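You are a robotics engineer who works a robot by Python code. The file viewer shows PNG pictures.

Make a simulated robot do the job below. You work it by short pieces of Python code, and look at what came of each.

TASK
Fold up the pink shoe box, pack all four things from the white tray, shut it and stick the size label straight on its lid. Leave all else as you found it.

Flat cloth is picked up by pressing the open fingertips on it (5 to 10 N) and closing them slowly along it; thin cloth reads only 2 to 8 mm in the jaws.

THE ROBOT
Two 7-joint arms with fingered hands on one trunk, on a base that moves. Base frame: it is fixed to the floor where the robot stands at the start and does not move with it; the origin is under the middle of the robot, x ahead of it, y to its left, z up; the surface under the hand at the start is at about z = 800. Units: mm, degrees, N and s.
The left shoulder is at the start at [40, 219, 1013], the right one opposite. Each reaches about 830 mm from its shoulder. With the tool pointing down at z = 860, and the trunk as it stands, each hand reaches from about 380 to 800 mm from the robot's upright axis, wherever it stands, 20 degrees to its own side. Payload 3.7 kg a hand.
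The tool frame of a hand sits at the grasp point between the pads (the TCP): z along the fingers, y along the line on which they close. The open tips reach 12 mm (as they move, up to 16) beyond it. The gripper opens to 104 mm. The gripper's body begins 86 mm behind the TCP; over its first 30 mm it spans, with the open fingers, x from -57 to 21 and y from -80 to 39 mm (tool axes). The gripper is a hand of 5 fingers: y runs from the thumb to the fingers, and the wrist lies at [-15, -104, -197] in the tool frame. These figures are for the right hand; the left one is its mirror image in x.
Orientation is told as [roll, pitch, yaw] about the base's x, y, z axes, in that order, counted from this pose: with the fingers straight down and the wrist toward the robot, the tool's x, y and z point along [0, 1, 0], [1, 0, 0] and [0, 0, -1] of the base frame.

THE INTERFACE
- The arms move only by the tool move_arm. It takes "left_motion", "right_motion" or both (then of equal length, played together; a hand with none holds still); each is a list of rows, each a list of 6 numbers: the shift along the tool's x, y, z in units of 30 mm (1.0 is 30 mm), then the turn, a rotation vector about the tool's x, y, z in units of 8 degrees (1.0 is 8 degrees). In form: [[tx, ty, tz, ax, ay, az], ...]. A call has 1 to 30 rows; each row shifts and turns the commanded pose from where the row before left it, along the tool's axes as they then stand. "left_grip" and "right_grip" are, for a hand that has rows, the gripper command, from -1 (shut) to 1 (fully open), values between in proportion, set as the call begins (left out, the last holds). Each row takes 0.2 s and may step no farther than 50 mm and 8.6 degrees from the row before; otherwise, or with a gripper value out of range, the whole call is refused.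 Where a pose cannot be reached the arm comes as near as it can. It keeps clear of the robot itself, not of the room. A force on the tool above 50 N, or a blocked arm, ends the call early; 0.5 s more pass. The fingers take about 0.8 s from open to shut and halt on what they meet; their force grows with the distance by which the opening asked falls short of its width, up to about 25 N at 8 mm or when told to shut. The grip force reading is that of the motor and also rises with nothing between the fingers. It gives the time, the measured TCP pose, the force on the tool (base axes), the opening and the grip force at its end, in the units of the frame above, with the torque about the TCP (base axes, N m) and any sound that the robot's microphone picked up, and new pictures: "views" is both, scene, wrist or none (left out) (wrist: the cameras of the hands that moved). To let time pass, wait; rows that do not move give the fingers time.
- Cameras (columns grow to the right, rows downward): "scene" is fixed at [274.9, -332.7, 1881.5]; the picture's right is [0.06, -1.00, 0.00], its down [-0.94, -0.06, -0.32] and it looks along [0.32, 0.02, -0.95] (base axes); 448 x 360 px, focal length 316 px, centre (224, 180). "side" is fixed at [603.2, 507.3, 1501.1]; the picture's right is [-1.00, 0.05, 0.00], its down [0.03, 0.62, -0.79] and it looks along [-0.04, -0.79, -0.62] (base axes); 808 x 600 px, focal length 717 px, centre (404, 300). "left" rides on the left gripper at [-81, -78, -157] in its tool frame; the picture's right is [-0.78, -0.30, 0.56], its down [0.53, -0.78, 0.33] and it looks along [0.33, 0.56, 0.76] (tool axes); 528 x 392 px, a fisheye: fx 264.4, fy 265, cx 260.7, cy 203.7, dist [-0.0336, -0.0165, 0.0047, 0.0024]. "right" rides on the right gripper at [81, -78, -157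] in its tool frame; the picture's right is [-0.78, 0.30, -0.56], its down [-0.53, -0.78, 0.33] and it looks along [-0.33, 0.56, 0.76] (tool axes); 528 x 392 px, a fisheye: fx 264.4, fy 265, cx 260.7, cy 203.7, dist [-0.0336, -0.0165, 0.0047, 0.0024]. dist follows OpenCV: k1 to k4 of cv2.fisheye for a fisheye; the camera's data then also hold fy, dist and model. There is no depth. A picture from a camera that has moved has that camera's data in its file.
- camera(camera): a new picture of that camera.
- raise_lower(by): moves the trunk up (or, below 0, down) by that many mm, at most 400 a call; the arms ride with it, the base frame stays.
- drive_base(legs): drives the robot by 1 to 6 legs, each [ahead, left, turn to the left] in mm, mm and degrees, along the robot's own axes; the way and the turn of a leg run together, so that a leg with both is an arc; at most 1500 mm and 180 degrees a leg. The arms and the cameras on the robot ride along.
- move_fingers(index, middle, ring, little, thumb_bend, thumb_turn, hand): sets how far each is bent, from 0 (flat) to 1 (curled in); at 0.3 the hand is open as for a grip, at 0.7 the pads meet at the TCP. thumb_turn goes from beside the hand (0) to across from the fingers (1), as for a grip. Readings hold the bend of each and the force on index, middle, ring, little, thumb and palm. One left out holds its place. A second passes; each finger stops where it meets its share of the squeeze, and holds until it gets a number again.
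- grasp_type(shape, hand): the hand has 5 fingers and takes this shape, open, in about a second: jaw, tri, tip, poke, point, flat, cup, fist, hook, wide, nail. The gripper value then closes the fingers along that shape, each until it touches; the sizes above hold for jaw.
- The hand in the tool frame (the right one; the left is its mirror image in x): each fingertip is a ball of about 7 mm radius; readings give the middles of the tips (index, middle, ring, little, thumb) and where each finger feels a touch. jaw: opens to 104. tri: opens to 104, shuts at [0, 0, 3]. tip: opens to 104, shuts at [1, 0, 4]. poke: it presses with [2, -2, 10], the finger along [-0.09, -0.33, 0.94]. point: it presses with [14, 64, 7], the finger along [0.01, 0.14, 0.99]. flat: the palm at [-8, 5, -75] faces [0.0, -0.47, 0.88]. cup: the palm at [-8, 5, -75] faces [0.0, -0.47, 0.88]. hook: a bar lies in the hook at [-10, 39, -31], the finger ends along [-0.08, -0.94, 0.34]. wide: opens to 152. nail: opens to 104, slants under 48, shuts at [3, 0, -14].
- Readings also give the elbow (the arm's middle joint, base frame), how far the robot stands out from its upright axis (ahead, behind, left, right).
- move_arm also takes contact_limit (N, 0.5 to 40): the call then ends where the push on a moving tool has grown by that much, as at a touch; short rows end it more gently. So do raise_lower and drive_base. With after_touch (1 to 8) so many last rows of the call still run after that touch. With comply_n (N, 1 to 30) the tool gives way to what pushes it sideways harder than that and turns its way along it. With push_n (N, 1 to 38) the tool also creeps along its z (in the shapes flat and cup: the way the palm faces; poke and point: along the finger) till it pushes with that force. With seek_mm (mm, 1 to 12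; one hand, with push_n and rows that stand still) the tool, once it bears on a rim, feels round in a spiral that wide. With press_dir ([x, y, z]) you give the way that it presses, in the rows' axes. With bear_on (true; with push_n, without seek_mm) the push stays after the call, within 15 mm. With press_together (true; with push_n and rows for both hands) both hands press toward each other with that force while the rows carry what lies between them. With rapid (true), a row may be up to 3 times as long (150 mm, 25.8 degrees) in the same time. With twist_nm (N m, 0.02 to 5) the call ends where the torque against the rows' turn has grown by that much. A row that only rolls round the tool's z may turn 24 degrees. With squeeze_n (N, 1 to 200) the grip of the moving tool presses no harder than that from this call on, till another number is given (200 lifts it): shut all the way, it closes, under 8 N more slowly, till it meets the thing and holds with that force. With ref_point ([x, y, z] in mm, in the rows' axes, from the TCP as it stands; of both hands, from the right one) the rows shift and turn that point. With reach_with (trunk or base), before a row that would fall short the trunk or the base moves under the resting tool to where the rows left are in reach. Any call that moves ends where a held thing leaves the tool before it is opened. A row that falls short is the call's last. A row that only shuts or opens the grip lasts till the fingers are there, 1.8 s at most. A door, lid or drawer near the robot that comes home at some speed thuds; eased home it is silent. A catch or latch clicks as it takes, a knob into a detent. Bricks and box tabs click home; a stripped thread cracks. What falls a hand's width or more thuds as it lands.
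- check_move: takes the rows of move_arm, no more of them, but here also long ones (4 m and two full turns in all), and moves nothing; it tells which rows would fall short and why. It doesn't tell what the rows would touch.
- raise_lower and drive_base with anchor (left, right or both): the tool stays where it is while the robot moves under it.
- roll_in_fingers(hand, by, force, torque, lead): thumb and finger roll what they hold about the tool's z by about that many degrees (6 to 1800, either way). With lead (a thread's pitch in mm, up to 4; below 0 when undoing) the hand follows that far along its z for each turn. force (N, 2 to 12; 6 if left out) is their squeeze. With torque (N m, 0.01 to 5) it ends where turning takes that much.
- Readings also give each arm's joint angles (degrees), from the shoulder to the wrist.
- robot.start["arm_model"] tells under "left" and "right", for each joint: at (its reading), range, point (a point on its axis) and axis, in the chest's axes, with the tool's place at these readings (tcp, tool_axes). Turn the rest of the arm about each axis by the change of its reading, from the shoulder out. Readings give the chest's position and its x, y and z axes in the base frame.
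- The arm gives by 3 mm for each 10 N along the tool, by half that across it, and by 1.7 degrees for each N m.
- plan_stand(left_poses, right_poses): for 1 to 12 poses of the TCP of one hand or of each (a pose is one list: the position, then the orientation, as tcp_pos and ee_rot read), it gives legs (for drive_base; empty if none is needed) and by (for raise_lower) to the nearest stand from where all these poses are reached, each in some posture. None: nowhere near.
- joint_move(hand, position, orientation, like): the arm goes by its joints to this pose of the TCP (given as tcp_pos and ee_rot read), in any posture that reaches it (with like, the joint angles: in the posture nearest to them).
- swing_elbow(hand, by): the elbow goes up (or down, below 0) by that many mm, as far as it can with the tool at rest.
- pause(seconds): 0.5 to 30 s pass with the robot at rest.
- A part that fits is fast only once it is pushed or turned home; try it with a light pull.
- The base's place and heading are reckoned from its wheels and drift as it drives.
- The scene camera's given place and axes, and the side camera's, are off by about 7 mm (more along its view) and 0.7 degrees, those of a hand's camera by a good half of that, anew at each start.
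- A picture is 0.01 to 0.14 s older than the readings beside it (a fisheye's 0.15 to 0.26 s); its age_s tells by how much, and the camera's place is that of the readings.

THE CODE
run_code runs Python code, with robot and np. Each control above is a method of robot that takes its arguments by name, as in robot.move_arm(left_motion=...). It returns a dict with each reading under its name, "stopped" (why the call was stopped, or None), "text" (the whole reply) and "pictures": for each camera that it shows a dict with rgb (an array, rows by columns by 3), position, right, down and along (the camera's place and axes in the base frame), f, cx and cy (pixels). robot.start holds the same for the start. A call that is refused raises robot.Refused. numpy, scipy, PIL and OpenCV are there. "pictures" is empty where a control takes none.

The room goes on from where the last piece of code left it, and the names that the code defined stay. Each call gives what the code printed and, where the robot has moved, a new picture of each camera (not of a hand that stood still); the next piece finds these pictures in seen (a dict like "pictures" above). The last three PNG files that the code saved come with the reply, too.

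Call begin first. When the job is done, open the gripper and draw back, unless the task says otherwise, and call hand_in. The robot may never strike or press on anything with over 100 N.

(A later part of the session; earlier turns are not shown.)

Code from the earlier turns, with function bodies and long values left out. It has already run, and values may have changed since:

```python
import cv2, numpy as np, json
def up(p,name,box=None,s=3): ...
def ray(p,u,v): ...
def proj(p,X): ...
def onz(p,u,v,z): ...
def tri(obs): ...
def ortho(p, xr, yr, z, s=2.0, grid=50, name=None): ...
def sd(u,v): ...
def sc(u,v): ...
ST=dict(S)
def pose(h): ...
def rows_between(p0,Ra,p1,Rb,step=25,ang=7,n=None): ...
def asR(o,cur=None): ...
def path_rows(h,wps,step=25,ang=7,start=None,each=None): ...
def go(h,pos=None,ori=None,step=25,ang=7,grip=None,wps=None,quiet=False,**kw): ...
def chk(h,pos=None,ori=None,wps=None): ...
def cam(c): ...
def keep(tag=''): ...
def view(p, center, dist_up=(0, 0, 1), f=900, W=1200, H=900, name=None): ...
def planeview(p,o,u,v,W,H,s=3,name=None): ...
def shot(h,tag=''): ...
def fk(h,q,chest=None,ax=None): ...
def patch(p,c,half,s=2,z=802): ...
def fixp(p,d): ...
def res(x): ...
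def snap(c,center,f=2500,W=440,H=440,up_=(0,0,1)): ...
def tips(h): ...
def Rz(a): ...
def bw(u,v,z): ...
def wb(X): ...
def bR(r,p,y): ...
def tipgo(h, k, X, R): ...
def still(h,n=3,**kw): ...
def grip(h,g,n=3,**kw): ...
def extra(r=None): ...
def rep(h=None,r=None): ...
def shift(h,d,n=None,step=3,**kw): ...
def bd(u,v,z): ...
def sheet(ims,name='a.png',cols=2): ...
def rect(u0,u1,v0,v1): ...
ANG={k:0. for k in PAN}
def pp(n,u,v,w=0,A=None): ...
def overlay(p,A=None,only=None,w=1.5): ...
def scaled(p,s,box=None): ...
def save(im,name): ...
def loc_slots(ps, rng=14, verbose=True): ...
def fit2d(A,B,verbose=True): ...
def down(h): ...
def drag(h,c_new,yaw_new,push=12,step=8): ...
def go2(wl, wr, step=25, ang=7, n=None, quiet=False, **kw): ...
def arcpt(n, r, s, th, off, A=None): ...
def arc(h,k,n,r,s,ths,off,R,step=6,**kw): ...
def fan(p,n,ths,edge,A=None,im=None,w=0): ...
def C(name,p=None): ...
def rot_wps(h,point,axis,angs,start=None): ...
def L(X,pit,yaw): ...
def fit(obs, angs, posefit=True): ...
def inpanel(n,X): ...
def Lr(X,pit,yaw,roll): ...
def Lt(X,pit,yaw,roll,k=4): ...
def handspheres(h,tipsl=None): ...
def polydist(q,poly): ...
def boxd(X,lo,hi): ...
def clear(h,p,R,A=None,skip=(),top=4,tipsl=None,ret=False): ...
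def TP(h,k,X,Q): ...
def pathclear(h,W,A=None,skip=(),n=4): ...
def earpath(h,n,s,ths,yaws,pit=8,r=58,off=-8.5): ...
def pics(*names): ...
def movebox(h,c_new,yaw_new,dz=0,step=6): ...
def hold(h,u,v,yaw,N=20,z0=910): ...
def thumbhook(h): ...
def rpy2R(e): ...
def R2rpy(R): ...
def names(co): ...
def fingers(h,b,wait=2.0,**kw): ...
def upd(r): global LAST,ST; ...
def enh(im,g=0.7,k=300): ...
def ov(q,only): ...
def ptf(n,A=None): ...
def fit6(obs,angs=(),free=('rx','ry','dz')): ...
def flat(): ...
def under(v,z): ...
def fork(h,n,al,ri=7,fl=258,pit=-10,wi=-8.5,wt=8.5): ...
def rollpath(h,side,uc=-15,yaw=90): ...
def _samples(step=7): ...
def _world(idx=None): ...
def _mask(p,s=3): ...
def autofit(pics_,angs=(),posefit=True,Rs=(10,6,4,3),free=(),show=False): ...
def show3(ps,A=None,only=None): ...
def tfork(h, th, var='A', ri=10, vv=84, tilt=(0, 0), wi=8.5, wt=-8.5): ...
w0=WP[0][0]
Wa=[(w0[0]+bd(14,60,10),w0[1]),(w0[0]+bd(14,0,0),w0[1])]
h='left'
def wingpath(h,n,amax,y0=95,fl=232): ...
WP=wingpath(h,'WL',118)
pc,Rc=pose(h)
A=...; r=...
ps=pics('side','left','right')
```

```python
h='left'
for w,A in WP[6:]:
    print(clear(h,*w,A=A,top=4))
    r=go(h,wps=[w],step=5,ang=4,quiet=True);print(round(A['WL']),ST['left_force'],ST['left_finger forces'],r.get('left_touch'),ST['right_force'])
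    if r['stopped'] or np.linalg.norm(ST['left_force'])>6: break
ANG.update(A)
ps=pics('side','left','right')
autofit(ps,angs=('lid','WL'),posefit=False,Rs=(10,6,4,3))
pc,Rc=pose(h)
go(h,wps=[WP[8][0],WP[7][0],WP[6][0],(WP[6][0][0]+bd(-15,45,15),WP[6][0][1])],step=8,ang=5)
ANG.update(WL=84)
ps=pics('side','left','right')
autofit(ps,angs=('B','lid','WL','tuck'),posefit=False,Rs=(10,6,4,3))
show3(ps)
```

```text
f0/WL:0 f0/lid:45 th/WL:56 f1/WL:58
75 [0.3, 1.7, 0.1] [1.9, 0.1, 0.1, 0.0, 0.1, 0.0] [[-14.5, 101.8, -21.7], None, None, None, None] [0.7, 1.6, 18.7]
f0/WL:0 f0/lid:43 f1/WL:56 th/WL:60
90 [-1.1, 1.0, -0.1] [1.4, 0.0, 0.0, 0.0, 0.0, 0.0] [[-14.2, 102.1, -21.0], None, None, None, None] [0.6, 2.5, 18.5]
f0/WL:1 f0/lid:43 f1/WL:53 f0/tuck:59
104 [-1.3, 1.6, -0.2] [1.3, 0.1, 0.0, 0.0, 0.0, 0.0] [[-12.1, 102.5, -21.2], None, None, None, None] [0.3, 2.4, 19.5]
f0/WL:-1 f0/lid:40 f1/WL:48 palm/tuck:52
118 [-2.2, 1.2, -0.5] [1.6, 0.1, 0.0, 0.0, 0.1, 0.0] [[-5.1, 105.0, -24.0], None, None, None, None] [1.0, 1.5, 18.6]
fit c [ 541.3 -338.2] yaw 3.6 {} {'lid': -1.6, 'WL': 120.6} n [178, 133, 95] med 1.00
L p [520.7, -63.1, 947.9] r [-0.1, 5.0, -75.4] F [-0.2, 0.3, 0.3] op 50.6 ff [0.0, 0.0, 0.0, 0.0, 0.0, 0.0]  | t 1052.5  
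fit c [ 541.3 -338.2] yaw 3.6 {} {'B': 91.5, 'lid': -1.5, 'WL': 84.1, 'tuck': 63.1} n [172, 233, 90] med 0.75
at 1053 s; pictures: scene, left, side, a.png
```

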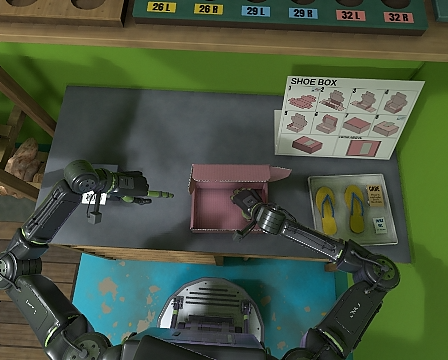

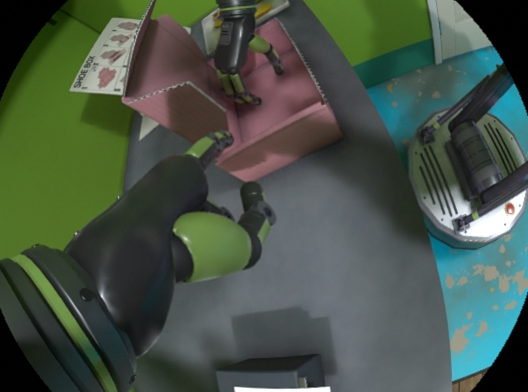

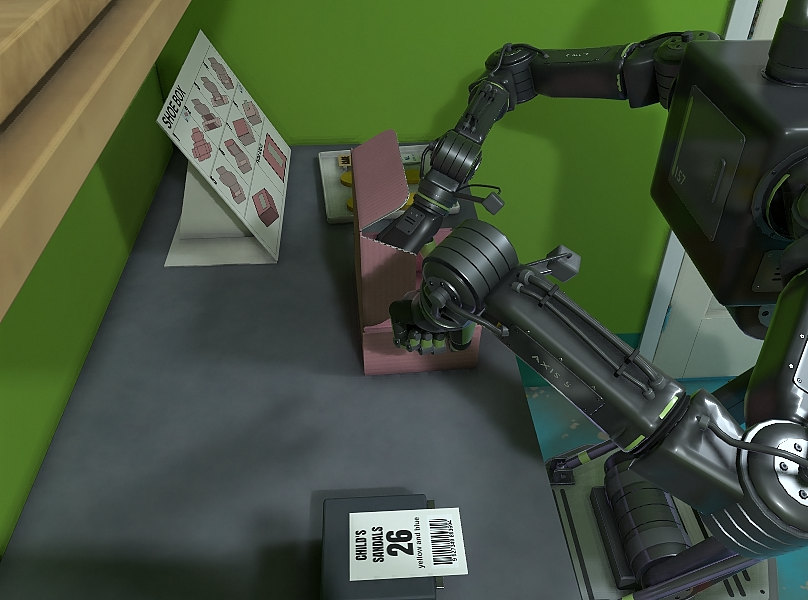

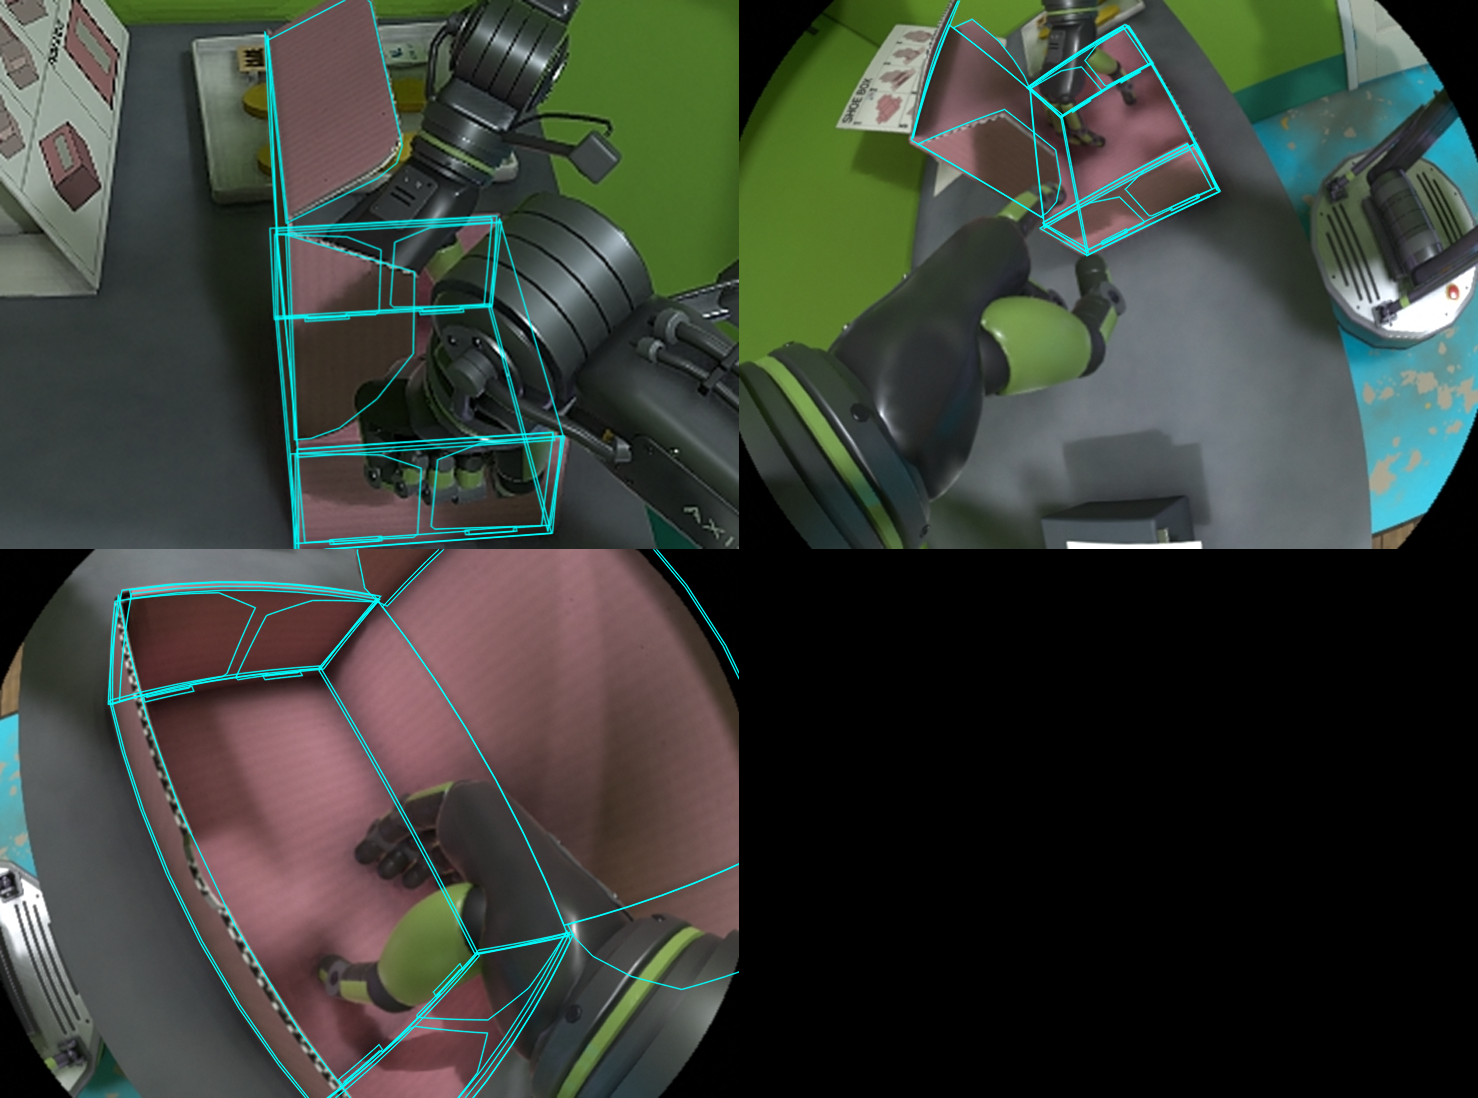

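```python
h='left';hr='right'
ANG.update(WL=83,B=91,lid=-1,tuck=62)
pc,Rc=pose(hr)
W=[(pc+[0,0,10],Rc),(pc+bd(-12,0,100),Rc),(bw(-70,-150,990),bR(0,0,50)),(bw(-10,-290,1020),bR(0,5,70))]
pathclear(hr,W,skip=('base',),n=2);r=chk(hr,wps=W);assert 'every row' in r['text']
go(hr,wps=W[:1],step=4,quiet=True);go(hr,wps=W[1:],step=15)
go(h,bw(-60,220,1000),bR(0,0,-50),step=15)
upd(robot.grasp_type(shape='jaw',hand=h));grip(h,0.1,n=5)
upd(robot.grasp_type(shape='point',hand=hr));upd(robot.move_fingers(index=0,hand=hr))
Qh=bR(0,0,-32)
W=[(bw(-60,90,985),Qh),(bw(-14,25,915),Qh),(bw(-6,25,828),Qh)]
pathclear(h,W,skip=('base',),n=2)
print(clear(h,bw(-6,25,814),Qh,A=dict(ANG,B=92.5,lid=12),skip=('base',),top=8))
ps=pics('side','left','right')
autofit(ps,angs=('B','lid','WL','WR','tuck'),Rs=(8,5,3))
show3(ps)
```

```text
f1/table:7 f0/table:8 th/table:8
   f2/B:9 f3/B:12 f1/table:12
--
   f2/lid:15 f3/lid:17 f3/B:19
   f2/lid:21 f3/lid:23 flange/tuck:27
--
   palm/tuck:19 f3/tuck:31 f2/tuck:35
   f2/tuck:42 f1/tuck:45 f3/tuck:53
--
   f3/WR:60 f2/WR:64 f1/tuck:68
   f2/WR:82 f1/WR:82 f3/WR:89
--
every row is in reach
right fingertips at the last pose, as now bent (base frame): [[553.0, -596.0, 1002.0], [569.0, -601.0, 1002.0], [585.0, -604.0, 1006.0], [600.0, -605.0, 1018.0], [537.0, -663.0, 1010.0]]
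R p [548.5, -627.1, 1016.9] r [-0.2, 5.2, 73.2] F [1.8, 0.1, 0.1] op 56.4 ff [0.0, 0.0, 0.0, 0.0, 0.1, 0.1]  | t 1060.3  
L p [466.7, -118.1, 998.2] r [0.1, -0.3, -46.8] F [-0.1, -1.1, 0.0] op 50.6 ff [0.1, 0.0, 0.0, 0.0, 0.0, 0.0]  | t 1062.9  
   f1/WL:18 f2/WL:21 f0/WL:29
   f3/WL:10 f2/tuck:22 palm/tuck:26
--
   palm/tuck:18 f3/tuck:29 palm/WL:30
   f2/lid:23 f3/lid:27 palm/tuck:28
--
   f2/lid:19 f3/lid:23 f3/B:24
   f2/B:15 f1/table:16 th/table:17
--
f1/table:2 th/table:3 f0/table:3 f2/table:6 wrist/tuck:10 f2/B:14 flange/WL:17 f3/B:18
fit c [ 541.4 -339. ] yaw 3.4 {} {'B': 93.6, 'lid': -4.3, 'WL': 84.0, 'WR': 2.6, 'tuck': 62.0} n [222, 250, 252] med 0.48
at 1069 s; pictures: scene, right, left, side, a.png
```

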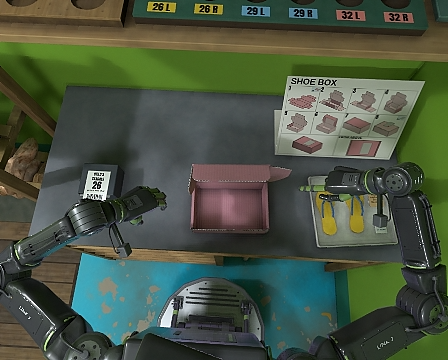

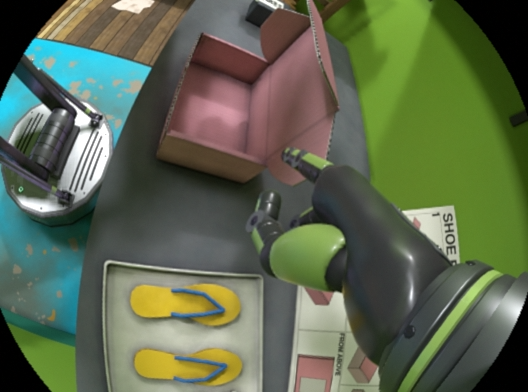

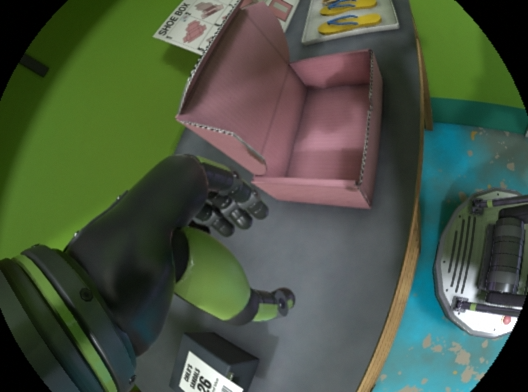

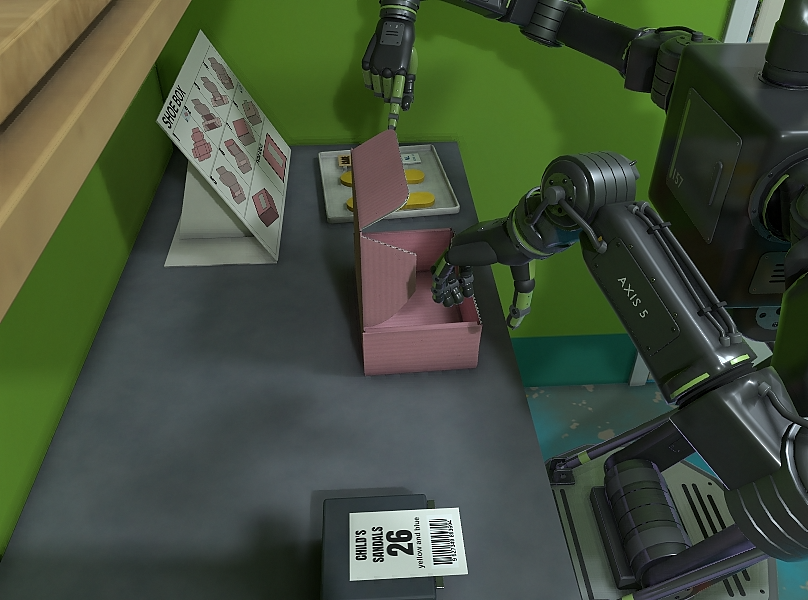

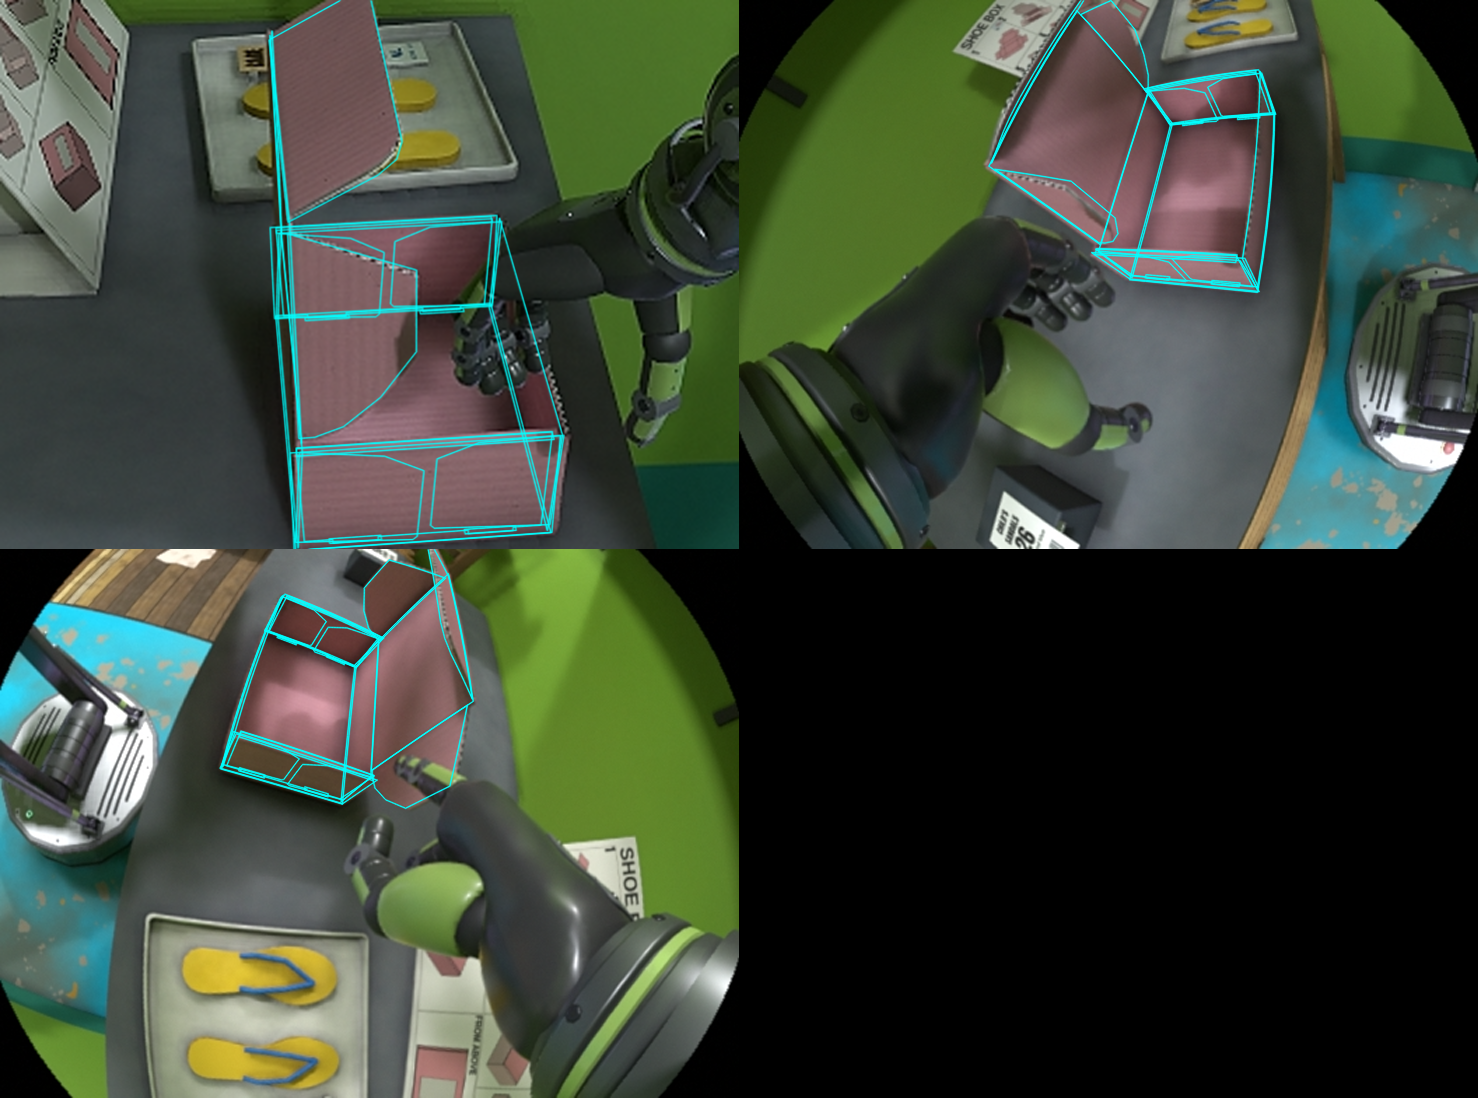

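```python
h='left';hr='right'
ANG.update(B=91.5,lid=-1.5,WR=0.5,WL=83)
Qh=bR(0,0,-32)
W=[(bw(-75,90,985),Qh),(bw(-60,30,960),Qh),(bw(-14,15,915),Qh),(bw(-6,15,828),Qh)]
pathclear(h,W[:3],skip=('base',),n=2)
go(h,wps=W,step=12,quiet=True)
go(h,bw(-6,15,808),Qh,step=3,contact_limit=3,quiet=True)
still(h,7,push_n=20,bear_on=True);rep(h)
print(ST['right_fingertips'][0],ST['right_bend'],ST['right_elbow'])
for y0 in (85,78,70):
    WP=wingpath(hr,'WR',117,y0=y0)
    w0=WP[0][0];Wa=[(w0[0]+bd(13,-45,25),w0[1]),(w0[0]+bd(13,0,0),w0[1])]
    print(y0,[clear(hr,*w,top=4) for w in Wa],clear(hr,*WP[0][0],A=WP[0][1],top=3),clear(hr,*WP[2][0],A=WP[2][1],top=3))
    r=chk(hr,wps=Wa+[w for w,A in WP])
```

```text
f1/WL:24 f2/WL:26 f0/WL:35
   f3/WL:22 f2/tuck:34 f2/WL:34
--
   palm/tuck:28 f3/tuck:35 f2/tuck:35
   palm/tuck:26 f3/tuck:36 f2/tuck:38
--
   palm/tuck:26 f3/tuck:40 f2/lid:45
   f2/lid:22 f3/lid:26 palm/tuck:28
--
L p [533.7, -326.3, 815.4] r [0.2, 0.0, -28.2] F [0.9, 0.3, 1.0] op 56.4 ff [0.0, 1.0, 0.0, 0.0, 0.1, 0.0] [None, [6.6, 34.9, 11.9], None, None, None] | t 1079.3 STOP stopped in row 7 (left hand): the force on the tool changed by as much as was asked; the c 
L p [533.8, -326.1, 815.2] r [-0.1, -0.3, -28.5] F [-1.1, 2.5, 19.8] op 57.7 ff [5.2, 3.4, 0.0, 0.0, 11.9, 0.1] [[-9.8, 37.3, 11.7], [8.3, 35.1, 11.8], None, None, [-3.2, -41.2, 11.7]] | t 1081.2  
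[11.4, 91.7, -19.0] [0.03, 1.0, 1.0, 0.99, 0.99, 0.87] [272.2, -789.0, 1115.7]
85 ['f0/WR:32 th/WR:86 f1/WR:88 f0/lid:98', 'f0/WR:11 th/WR:42 f1/WR:48 palm/WR:48'] f0/WR:-0 th/WR:41 f1/WR:42 f0/WR:-0 th/WR:45 f1/WR:49
every row is in reach
right fingertips at the last pose, as now bent (base frame): [[569.0, -431.0, 953.0], [563.0, -529.0, 999.0], [576.0, -535.0, 1004.0], [588.0, -539.0, 1007.0], [546.0, -487.0, 965.0]]
78 ['f0/WR:32 th/WR:84 f1/WR:87 palm/WR:96', 'f0/WR:9 th/WR:39 f1/WR:45 palm/WR:46'] f0/WR:-1 f1/WR:40 th/WR:40 f0/WR:-0 th/WR:44 f1/WR:48
every row is in reach
right fingertips at the last pose, as now bent (base frame): [[569.0, -431.0, 953.0], [563.0, -529.0, 999.0], [576.0, -535.0, 1004.0], [587.0, -539.0, 1007.0], [546.0, -487.0, 965.0]]
70 ['f0/WR:32 th/WR:81 f1/WR:86 palm/WR:94', 'f0/WR:7 th/WR:37 f1/WR:42 palm/WR:43'] f0/WR:-2 f1/WR:38 th/WR:39 f0/WR:-0 th/WR:42 f1/WR:45
every row is in reach
right fingertips at the last pose, as now bent (base frame): [[570.0, -431.0, 953.0], [563.0, -529.0, 999.0], [575.0, -535.0, 1004.0], [587.0, -539.0, 1007.0], [546.0, -487.0, 965.0]]
at 1081 s; pictures: scene, left, side
```

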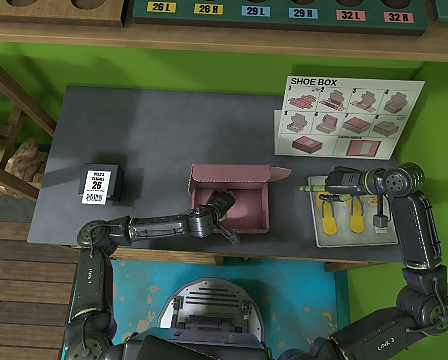

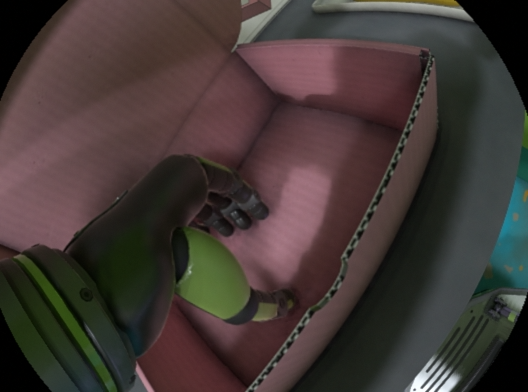

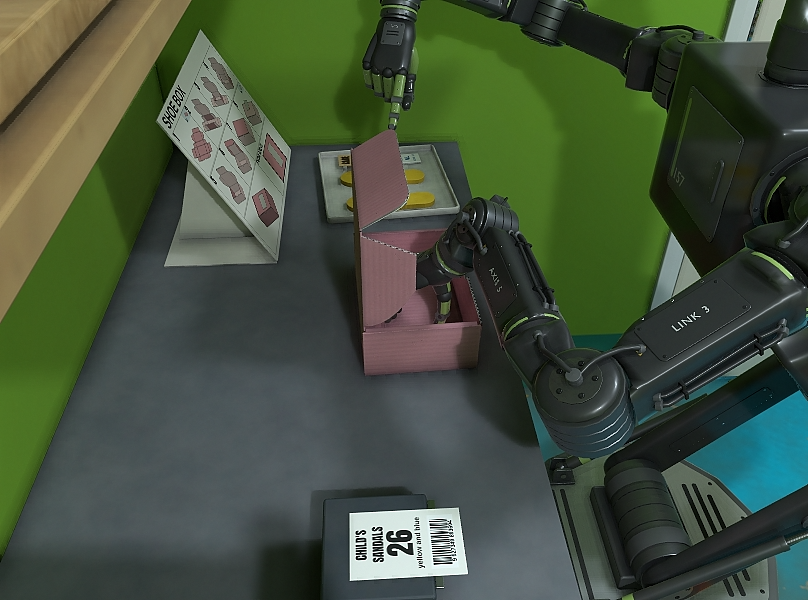

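```python
h='right'
WP=wingpath(h,'WR',117,y0=85)
w0=WP[0][0];go(h,w0[0]+bd(13,-45,25),w0[1],step=15);still(h,8);print(ST['right_fingertips'][0],ST['right_bend'],ST['right_elbow'])
WP=wingpath(h,'WR',117,y0=85)
w0=WP[0][0];go(h,w0[0]+bd(13,0,0),w0[1],step=8,contact_limit=3)
okk=True
for w,A in WP:
    r=go(h,wps=[w],step=5,ang=4,quiet=True);print(round(A['WR']),ST['right_force'],ST['right_finger forces'],r.get('right_touch'),ST['left_force'])
    if round(A['WR'])==45: ps45=pics('side','left','right')
    if r['stopped'] or np.linalg.norm(ST['right_force'])>6: okk=False;break
ANG.update(A)
ps=pics('side','left','right')
autofit(ps,angs=('lid','WR'),posefit=False,Rs=(10,6,4,3))
if okk:
    go(h,wps=[WP[8][0],WP[7][0],WP[6][0],(WP[6][0][0]+bd(-15,-45,15),WP[6][0][1])],step=8,ang=5)
    ANG.update(WR=84)
    ps=pics('side','left','right')
    autofit(ps,angs=('B','lid','WL','WR','tuck'),posefit=False,Rs=(10,6,4,3))
show3(ps)
```

```text
R p [659.6, -643.4, 967.0] r [0.3, 5.0, 88.5] F [0.1, 0.5, 0.5] op 46.0 ff [0.1, 0.0, 0.0, 0.0, 0.0, 0.0]  | t 1083.5  
[11.6, 90.9, -18.2] [0.03, 1.0, 1.0, 0.99, 0.99, 0.87] [386.1, -680.0, 1123.2]
R p [656.4, -596.8, 945.7] r [-0.3, 5.0, 88.5] F [0.1, -0.2, 0.6] op 47.1 ff [0.1, 0.1, 0.0, 0.0, 0.0, 0.1]  | t 1088.0  
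0 [1.3, -0.1, -0.8] [0.3, 0.0, 0.0, 0.1, 0.1, 0.0] None [-0.1, -0.1, 19.5]
10 [1.6, 0.6, -0.3] [1.1, 0.0, 0.0, 0.1, 0.0, 0.0] [[17.4, 93.0, -18.5], None, None, None, None] [0.6, -0.8, 20.5]
20 [2.4, -0.8, -1.1] [2.5, 0.1, 0.0, 0.0, 0.1, 0.0] [[16.8, 99.6, -20.0], None, None, None, None] [0.6, -3.4, 19.5]
32 [2.6, -1.3, 0.0] [3.1, 0.0, 0.1, 0.1, 0.1, 0.1] [[15.8, 104.1, -24.1], None, None, None, None] [0.5, -2.8, 20.0]
45 [1.8, -0.8, 0.3] [2.2, 0.1, 0.1, 0.0, 0.1, 0.0] [[17.0, 103.6, -24.1], None, None, None, None] [-0.5, -2.6, 19.1]
60 [1.0, -1.4, 1.0] [1.8, 0.0, 0.0, 0.1, 0.0, 0.1] [[14.8, 100.4, -20.1], None, None, None, None] [-0.3, -1.6, 20.1]
75 [0.4, -2.5, 1.0] [1.9, 0.0, 0.0, 0.0, 0.0, 0.0] [[13.2, 100.6, -18.9], None, None, None, None] [-0.2, -0.4, 22.4]
90 [1.2, -2.3, 0.0] [1.8, 0.0, 0.1, 0.0, 0.0, 0.0] [[11.8, 101.3, -19.2], None, None, None, None] [-0.3, -0.3, 19.2]
104 [-0.6, -2.7, -1.2] [2.0, 0.0, 0.0, 0.0, 0.0, 0.0] [[4.3, 104.2, -23.9], None, None, None, None] [-0.9, -0.8, 19.7]
117 [-1.2, -0.9, 0.6] [1.7, 0.1, 0.1, 0.1, 0.1, 0.1] [[4.8, 104.9, -25.2], None, None, None, None] [-0.2, -1.6, 19.9]
fit c [ 541.4 -339. ] yaw 3.4 {} {'lid': -2.0, 'WR': 117.5} n [207, 51, 160] med 0.75
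R p [556.8, -609.2, 955.3] r [0.1, 5.3, 82.1] F [-0.1, 0.6, 0.2] op 50.3 ff [0.1, 0.0, 0.0, 0.0, 0.1, 0.0]  | t 1104.3  
fit c [ 541.4 -339. ] yaw 3.4 {} {'B': 93.4, 'lid': -3.0, 'WL': 82.5, 'WR': 87.3, 'tuck': 61.8} n [190, 58, 280] med 0.52
at 1105 s; pictures: scene, right, side, a.png
```

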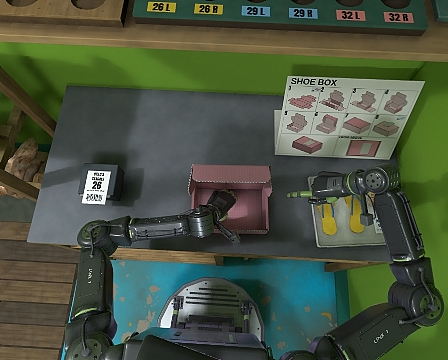

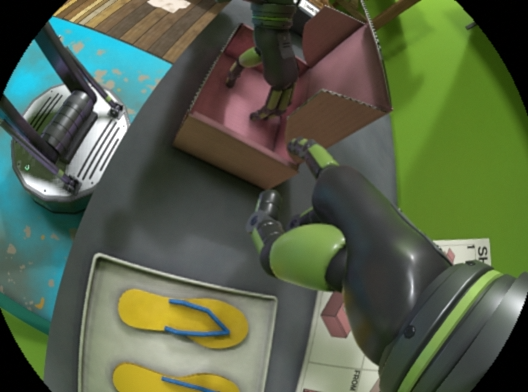

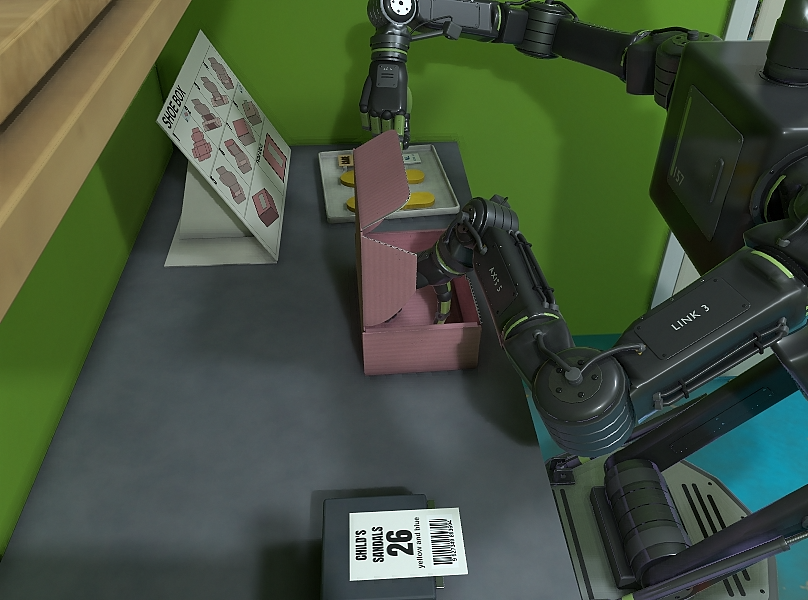

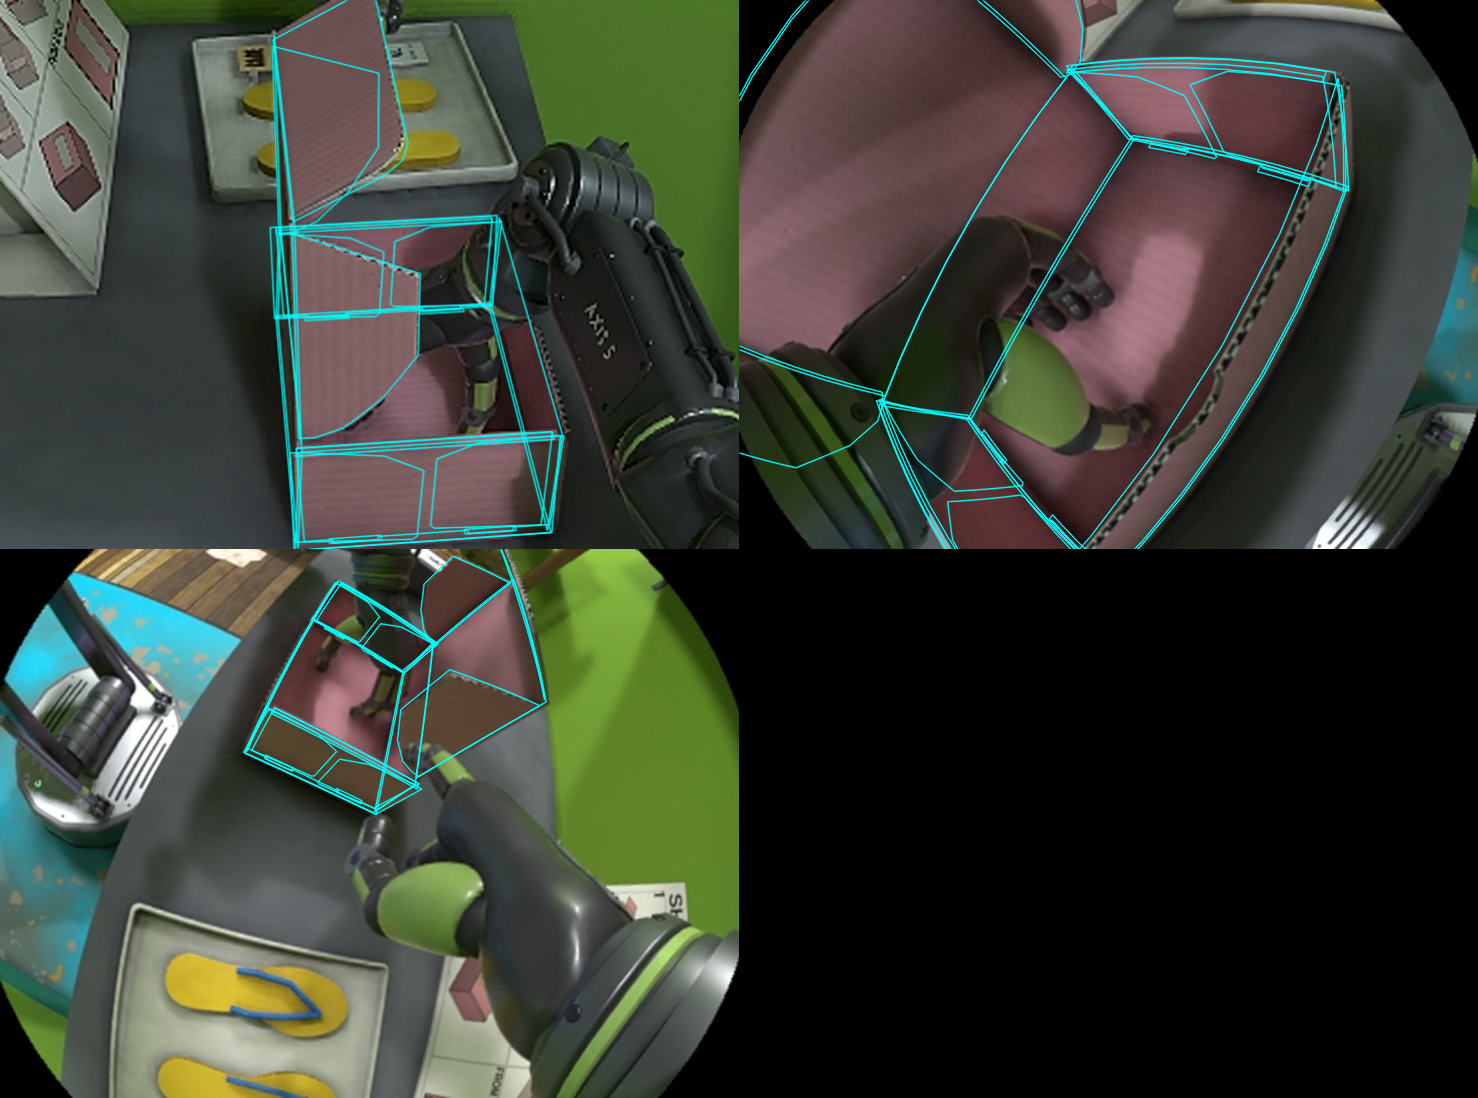

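```python
h='left';hr='right'
ANG.update(B=91.5,lid=-1,WR=86,WL=82.5)
Qh=bR(0,0,-32);pc,Rc=pose(h)
go(h,pc+[0,0,10],Rc,step=4,quiet=True)
go(h,wps=[(bw(-14,15,915),Qh),(bw(-60,30,960),Qh),(bw(-75,90,985),Qh),(bw(-60,230,1000),bR(0,0,-45))],step=15)
go(hr,[540,-620,1000],[0,0,60],step=15,quiet=True)
upd(robot.grasp_type(shape='jaw',hand=hr));grip(hr,0.6,n=4)
TV=[]
for p_,e_ in [([560,-660,960],[0,0,40]),([560,-740,950],[0,0,10]),([570,-760,950],[0,0,-25])]:
    r=chk(hr,p_,e_)
    if 'every row' not in r['text']: continue
    go(hr,p_,e_,step=15);print(ST['right_elbow'])
    TV.append(pics('right')[0])
ps=pics('side','scene')
sheet([scaled(p,1.4)['rgb'] for p in TV],'a.png')
```

```text
L p [467.1, -115.7, 1000.6] r [0.4, 0.3, -41.3] F [0.2, 0.2, -0.1] op 56.6 ff [0.0, 0.0, 0.0, 0.1, 0.1, 0.0]  | t 1112.3  
every row is in reach
right fingertips at the last pose, as now bent (base frame): [[593.0, -623.0, 957.0], [604.0, -636.0, 957.0], [615.0, -649.0, 961.0], [625.0, -660.0, 976.0], [521.0, -690.0, 958.0]]
R p [558.7, -659.9, 959.8] r [0.0, 0.5, 39.7] F [1.3, 0.7, -0.4] op 84.7 ff [0.0, 0.0, 0.0, 0.0, 0.0, 0.1]  | t 1117.3  
[210.3, -816.0, 1106.0]
every row is in reach
right fingertips at the last pose, as now bent (base frame): [[608.0, -725.0, 947.0], [611.0, -741.0, 947.0], [614.0, -758.0, 951.0], [617.0, -773.0, 966.0], [511.0, -748.0, 948.0]]
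R p [559.9, -740.3, 950.5] r [0.4, -0.1, 10.3] F [0.2, -0.7, 0.6] op 84.7 ff [0.0, 0.1, 0.0, 0.0, 0.1, 0.0]  | t 1119.6  
[171.3, -823.2, 1110.4]
every row is in reach
right fingertips at the last pose, as now bent (base frame): [[617.0, -775.0, 947.0], [610.0, -790.0, 947.0], [603.0, -805.0, 951.0], [597.0, -819.0, 966.0], [525.0, -738.0, 947.0]]
R p [570.8, -758.8, 949.5] r [-0.3, -0.5, -25.2] F [-0.2, 0.9, 0.1] op 84.7 ff [0.0, 0.0, 0.1, 0.0, 0.0, 0.0]  | t 1121.9  
[190.4, -816.2, 1105.3]
at 1123 s; pictures: scene, right, left, side, a.png
```

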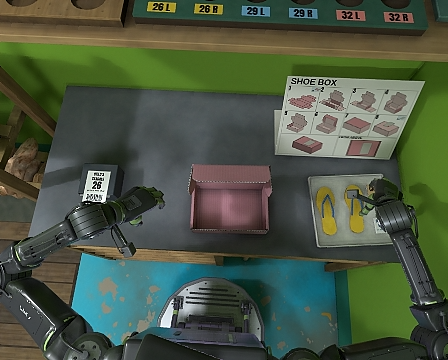

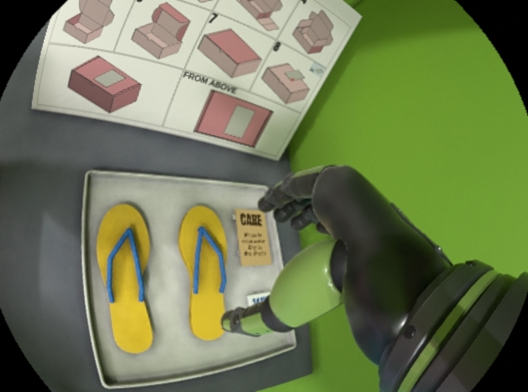

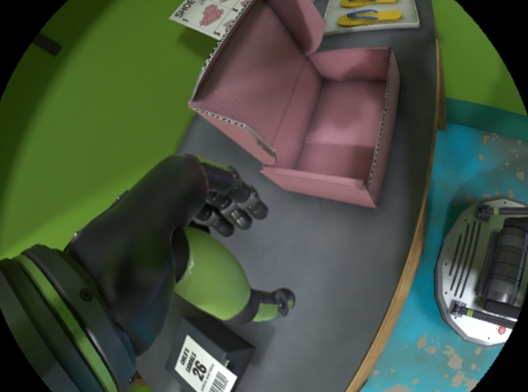

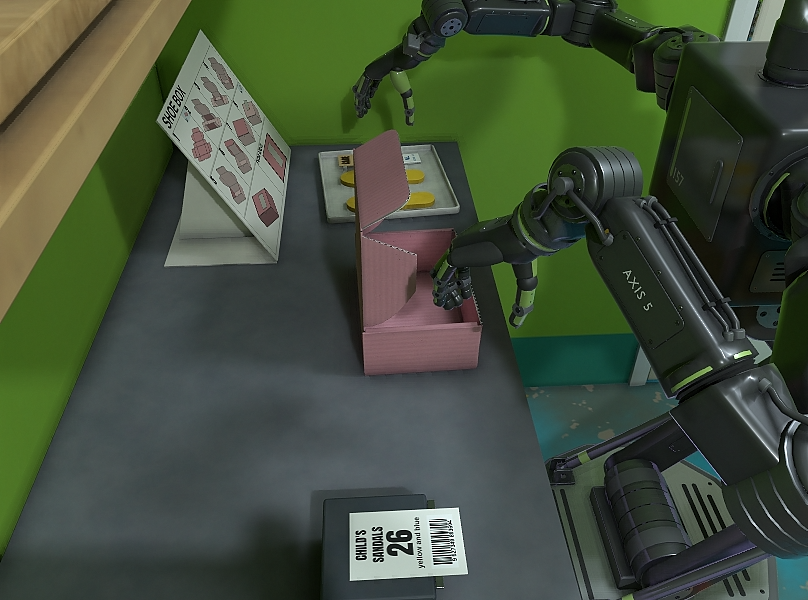

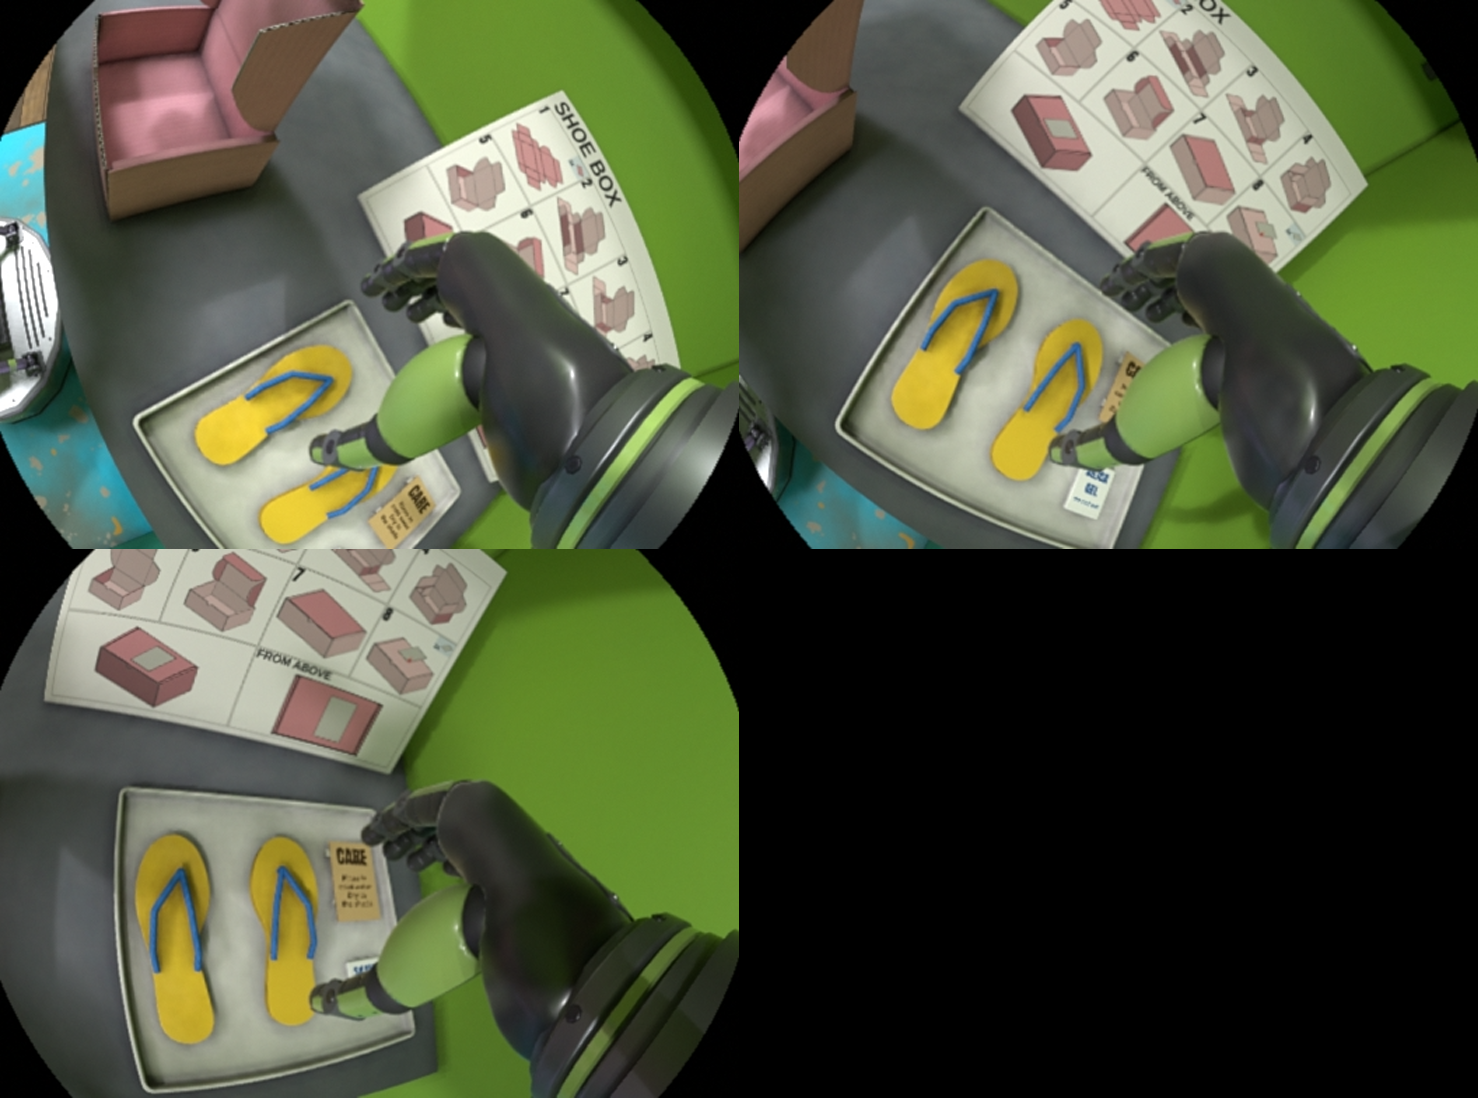

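```python
o=[ortho(p,(420,730),(-930,-600),812,s=2.2,grid=50) for p in TV]
o.append(ortho(C('side'),(420,730),(-930,-600),812,s=2.2,grid=50))
sheet(o,'a.png')
v=[view(TV[0],[620,-850,810],f=1500,W=700,H=600),view(TV[2],[620,-850,810],f=1500,W=700,H=600),view(TV[1],[520,-855,808],f=1500,W=700,H=600),view(TV[0],[580,-680,820],f=1000,W=700,H=600)]
sheet([x['rgb'] for x in v],'b.png')
```

```text
at 1123 s; pictures: a.png, b.png
```

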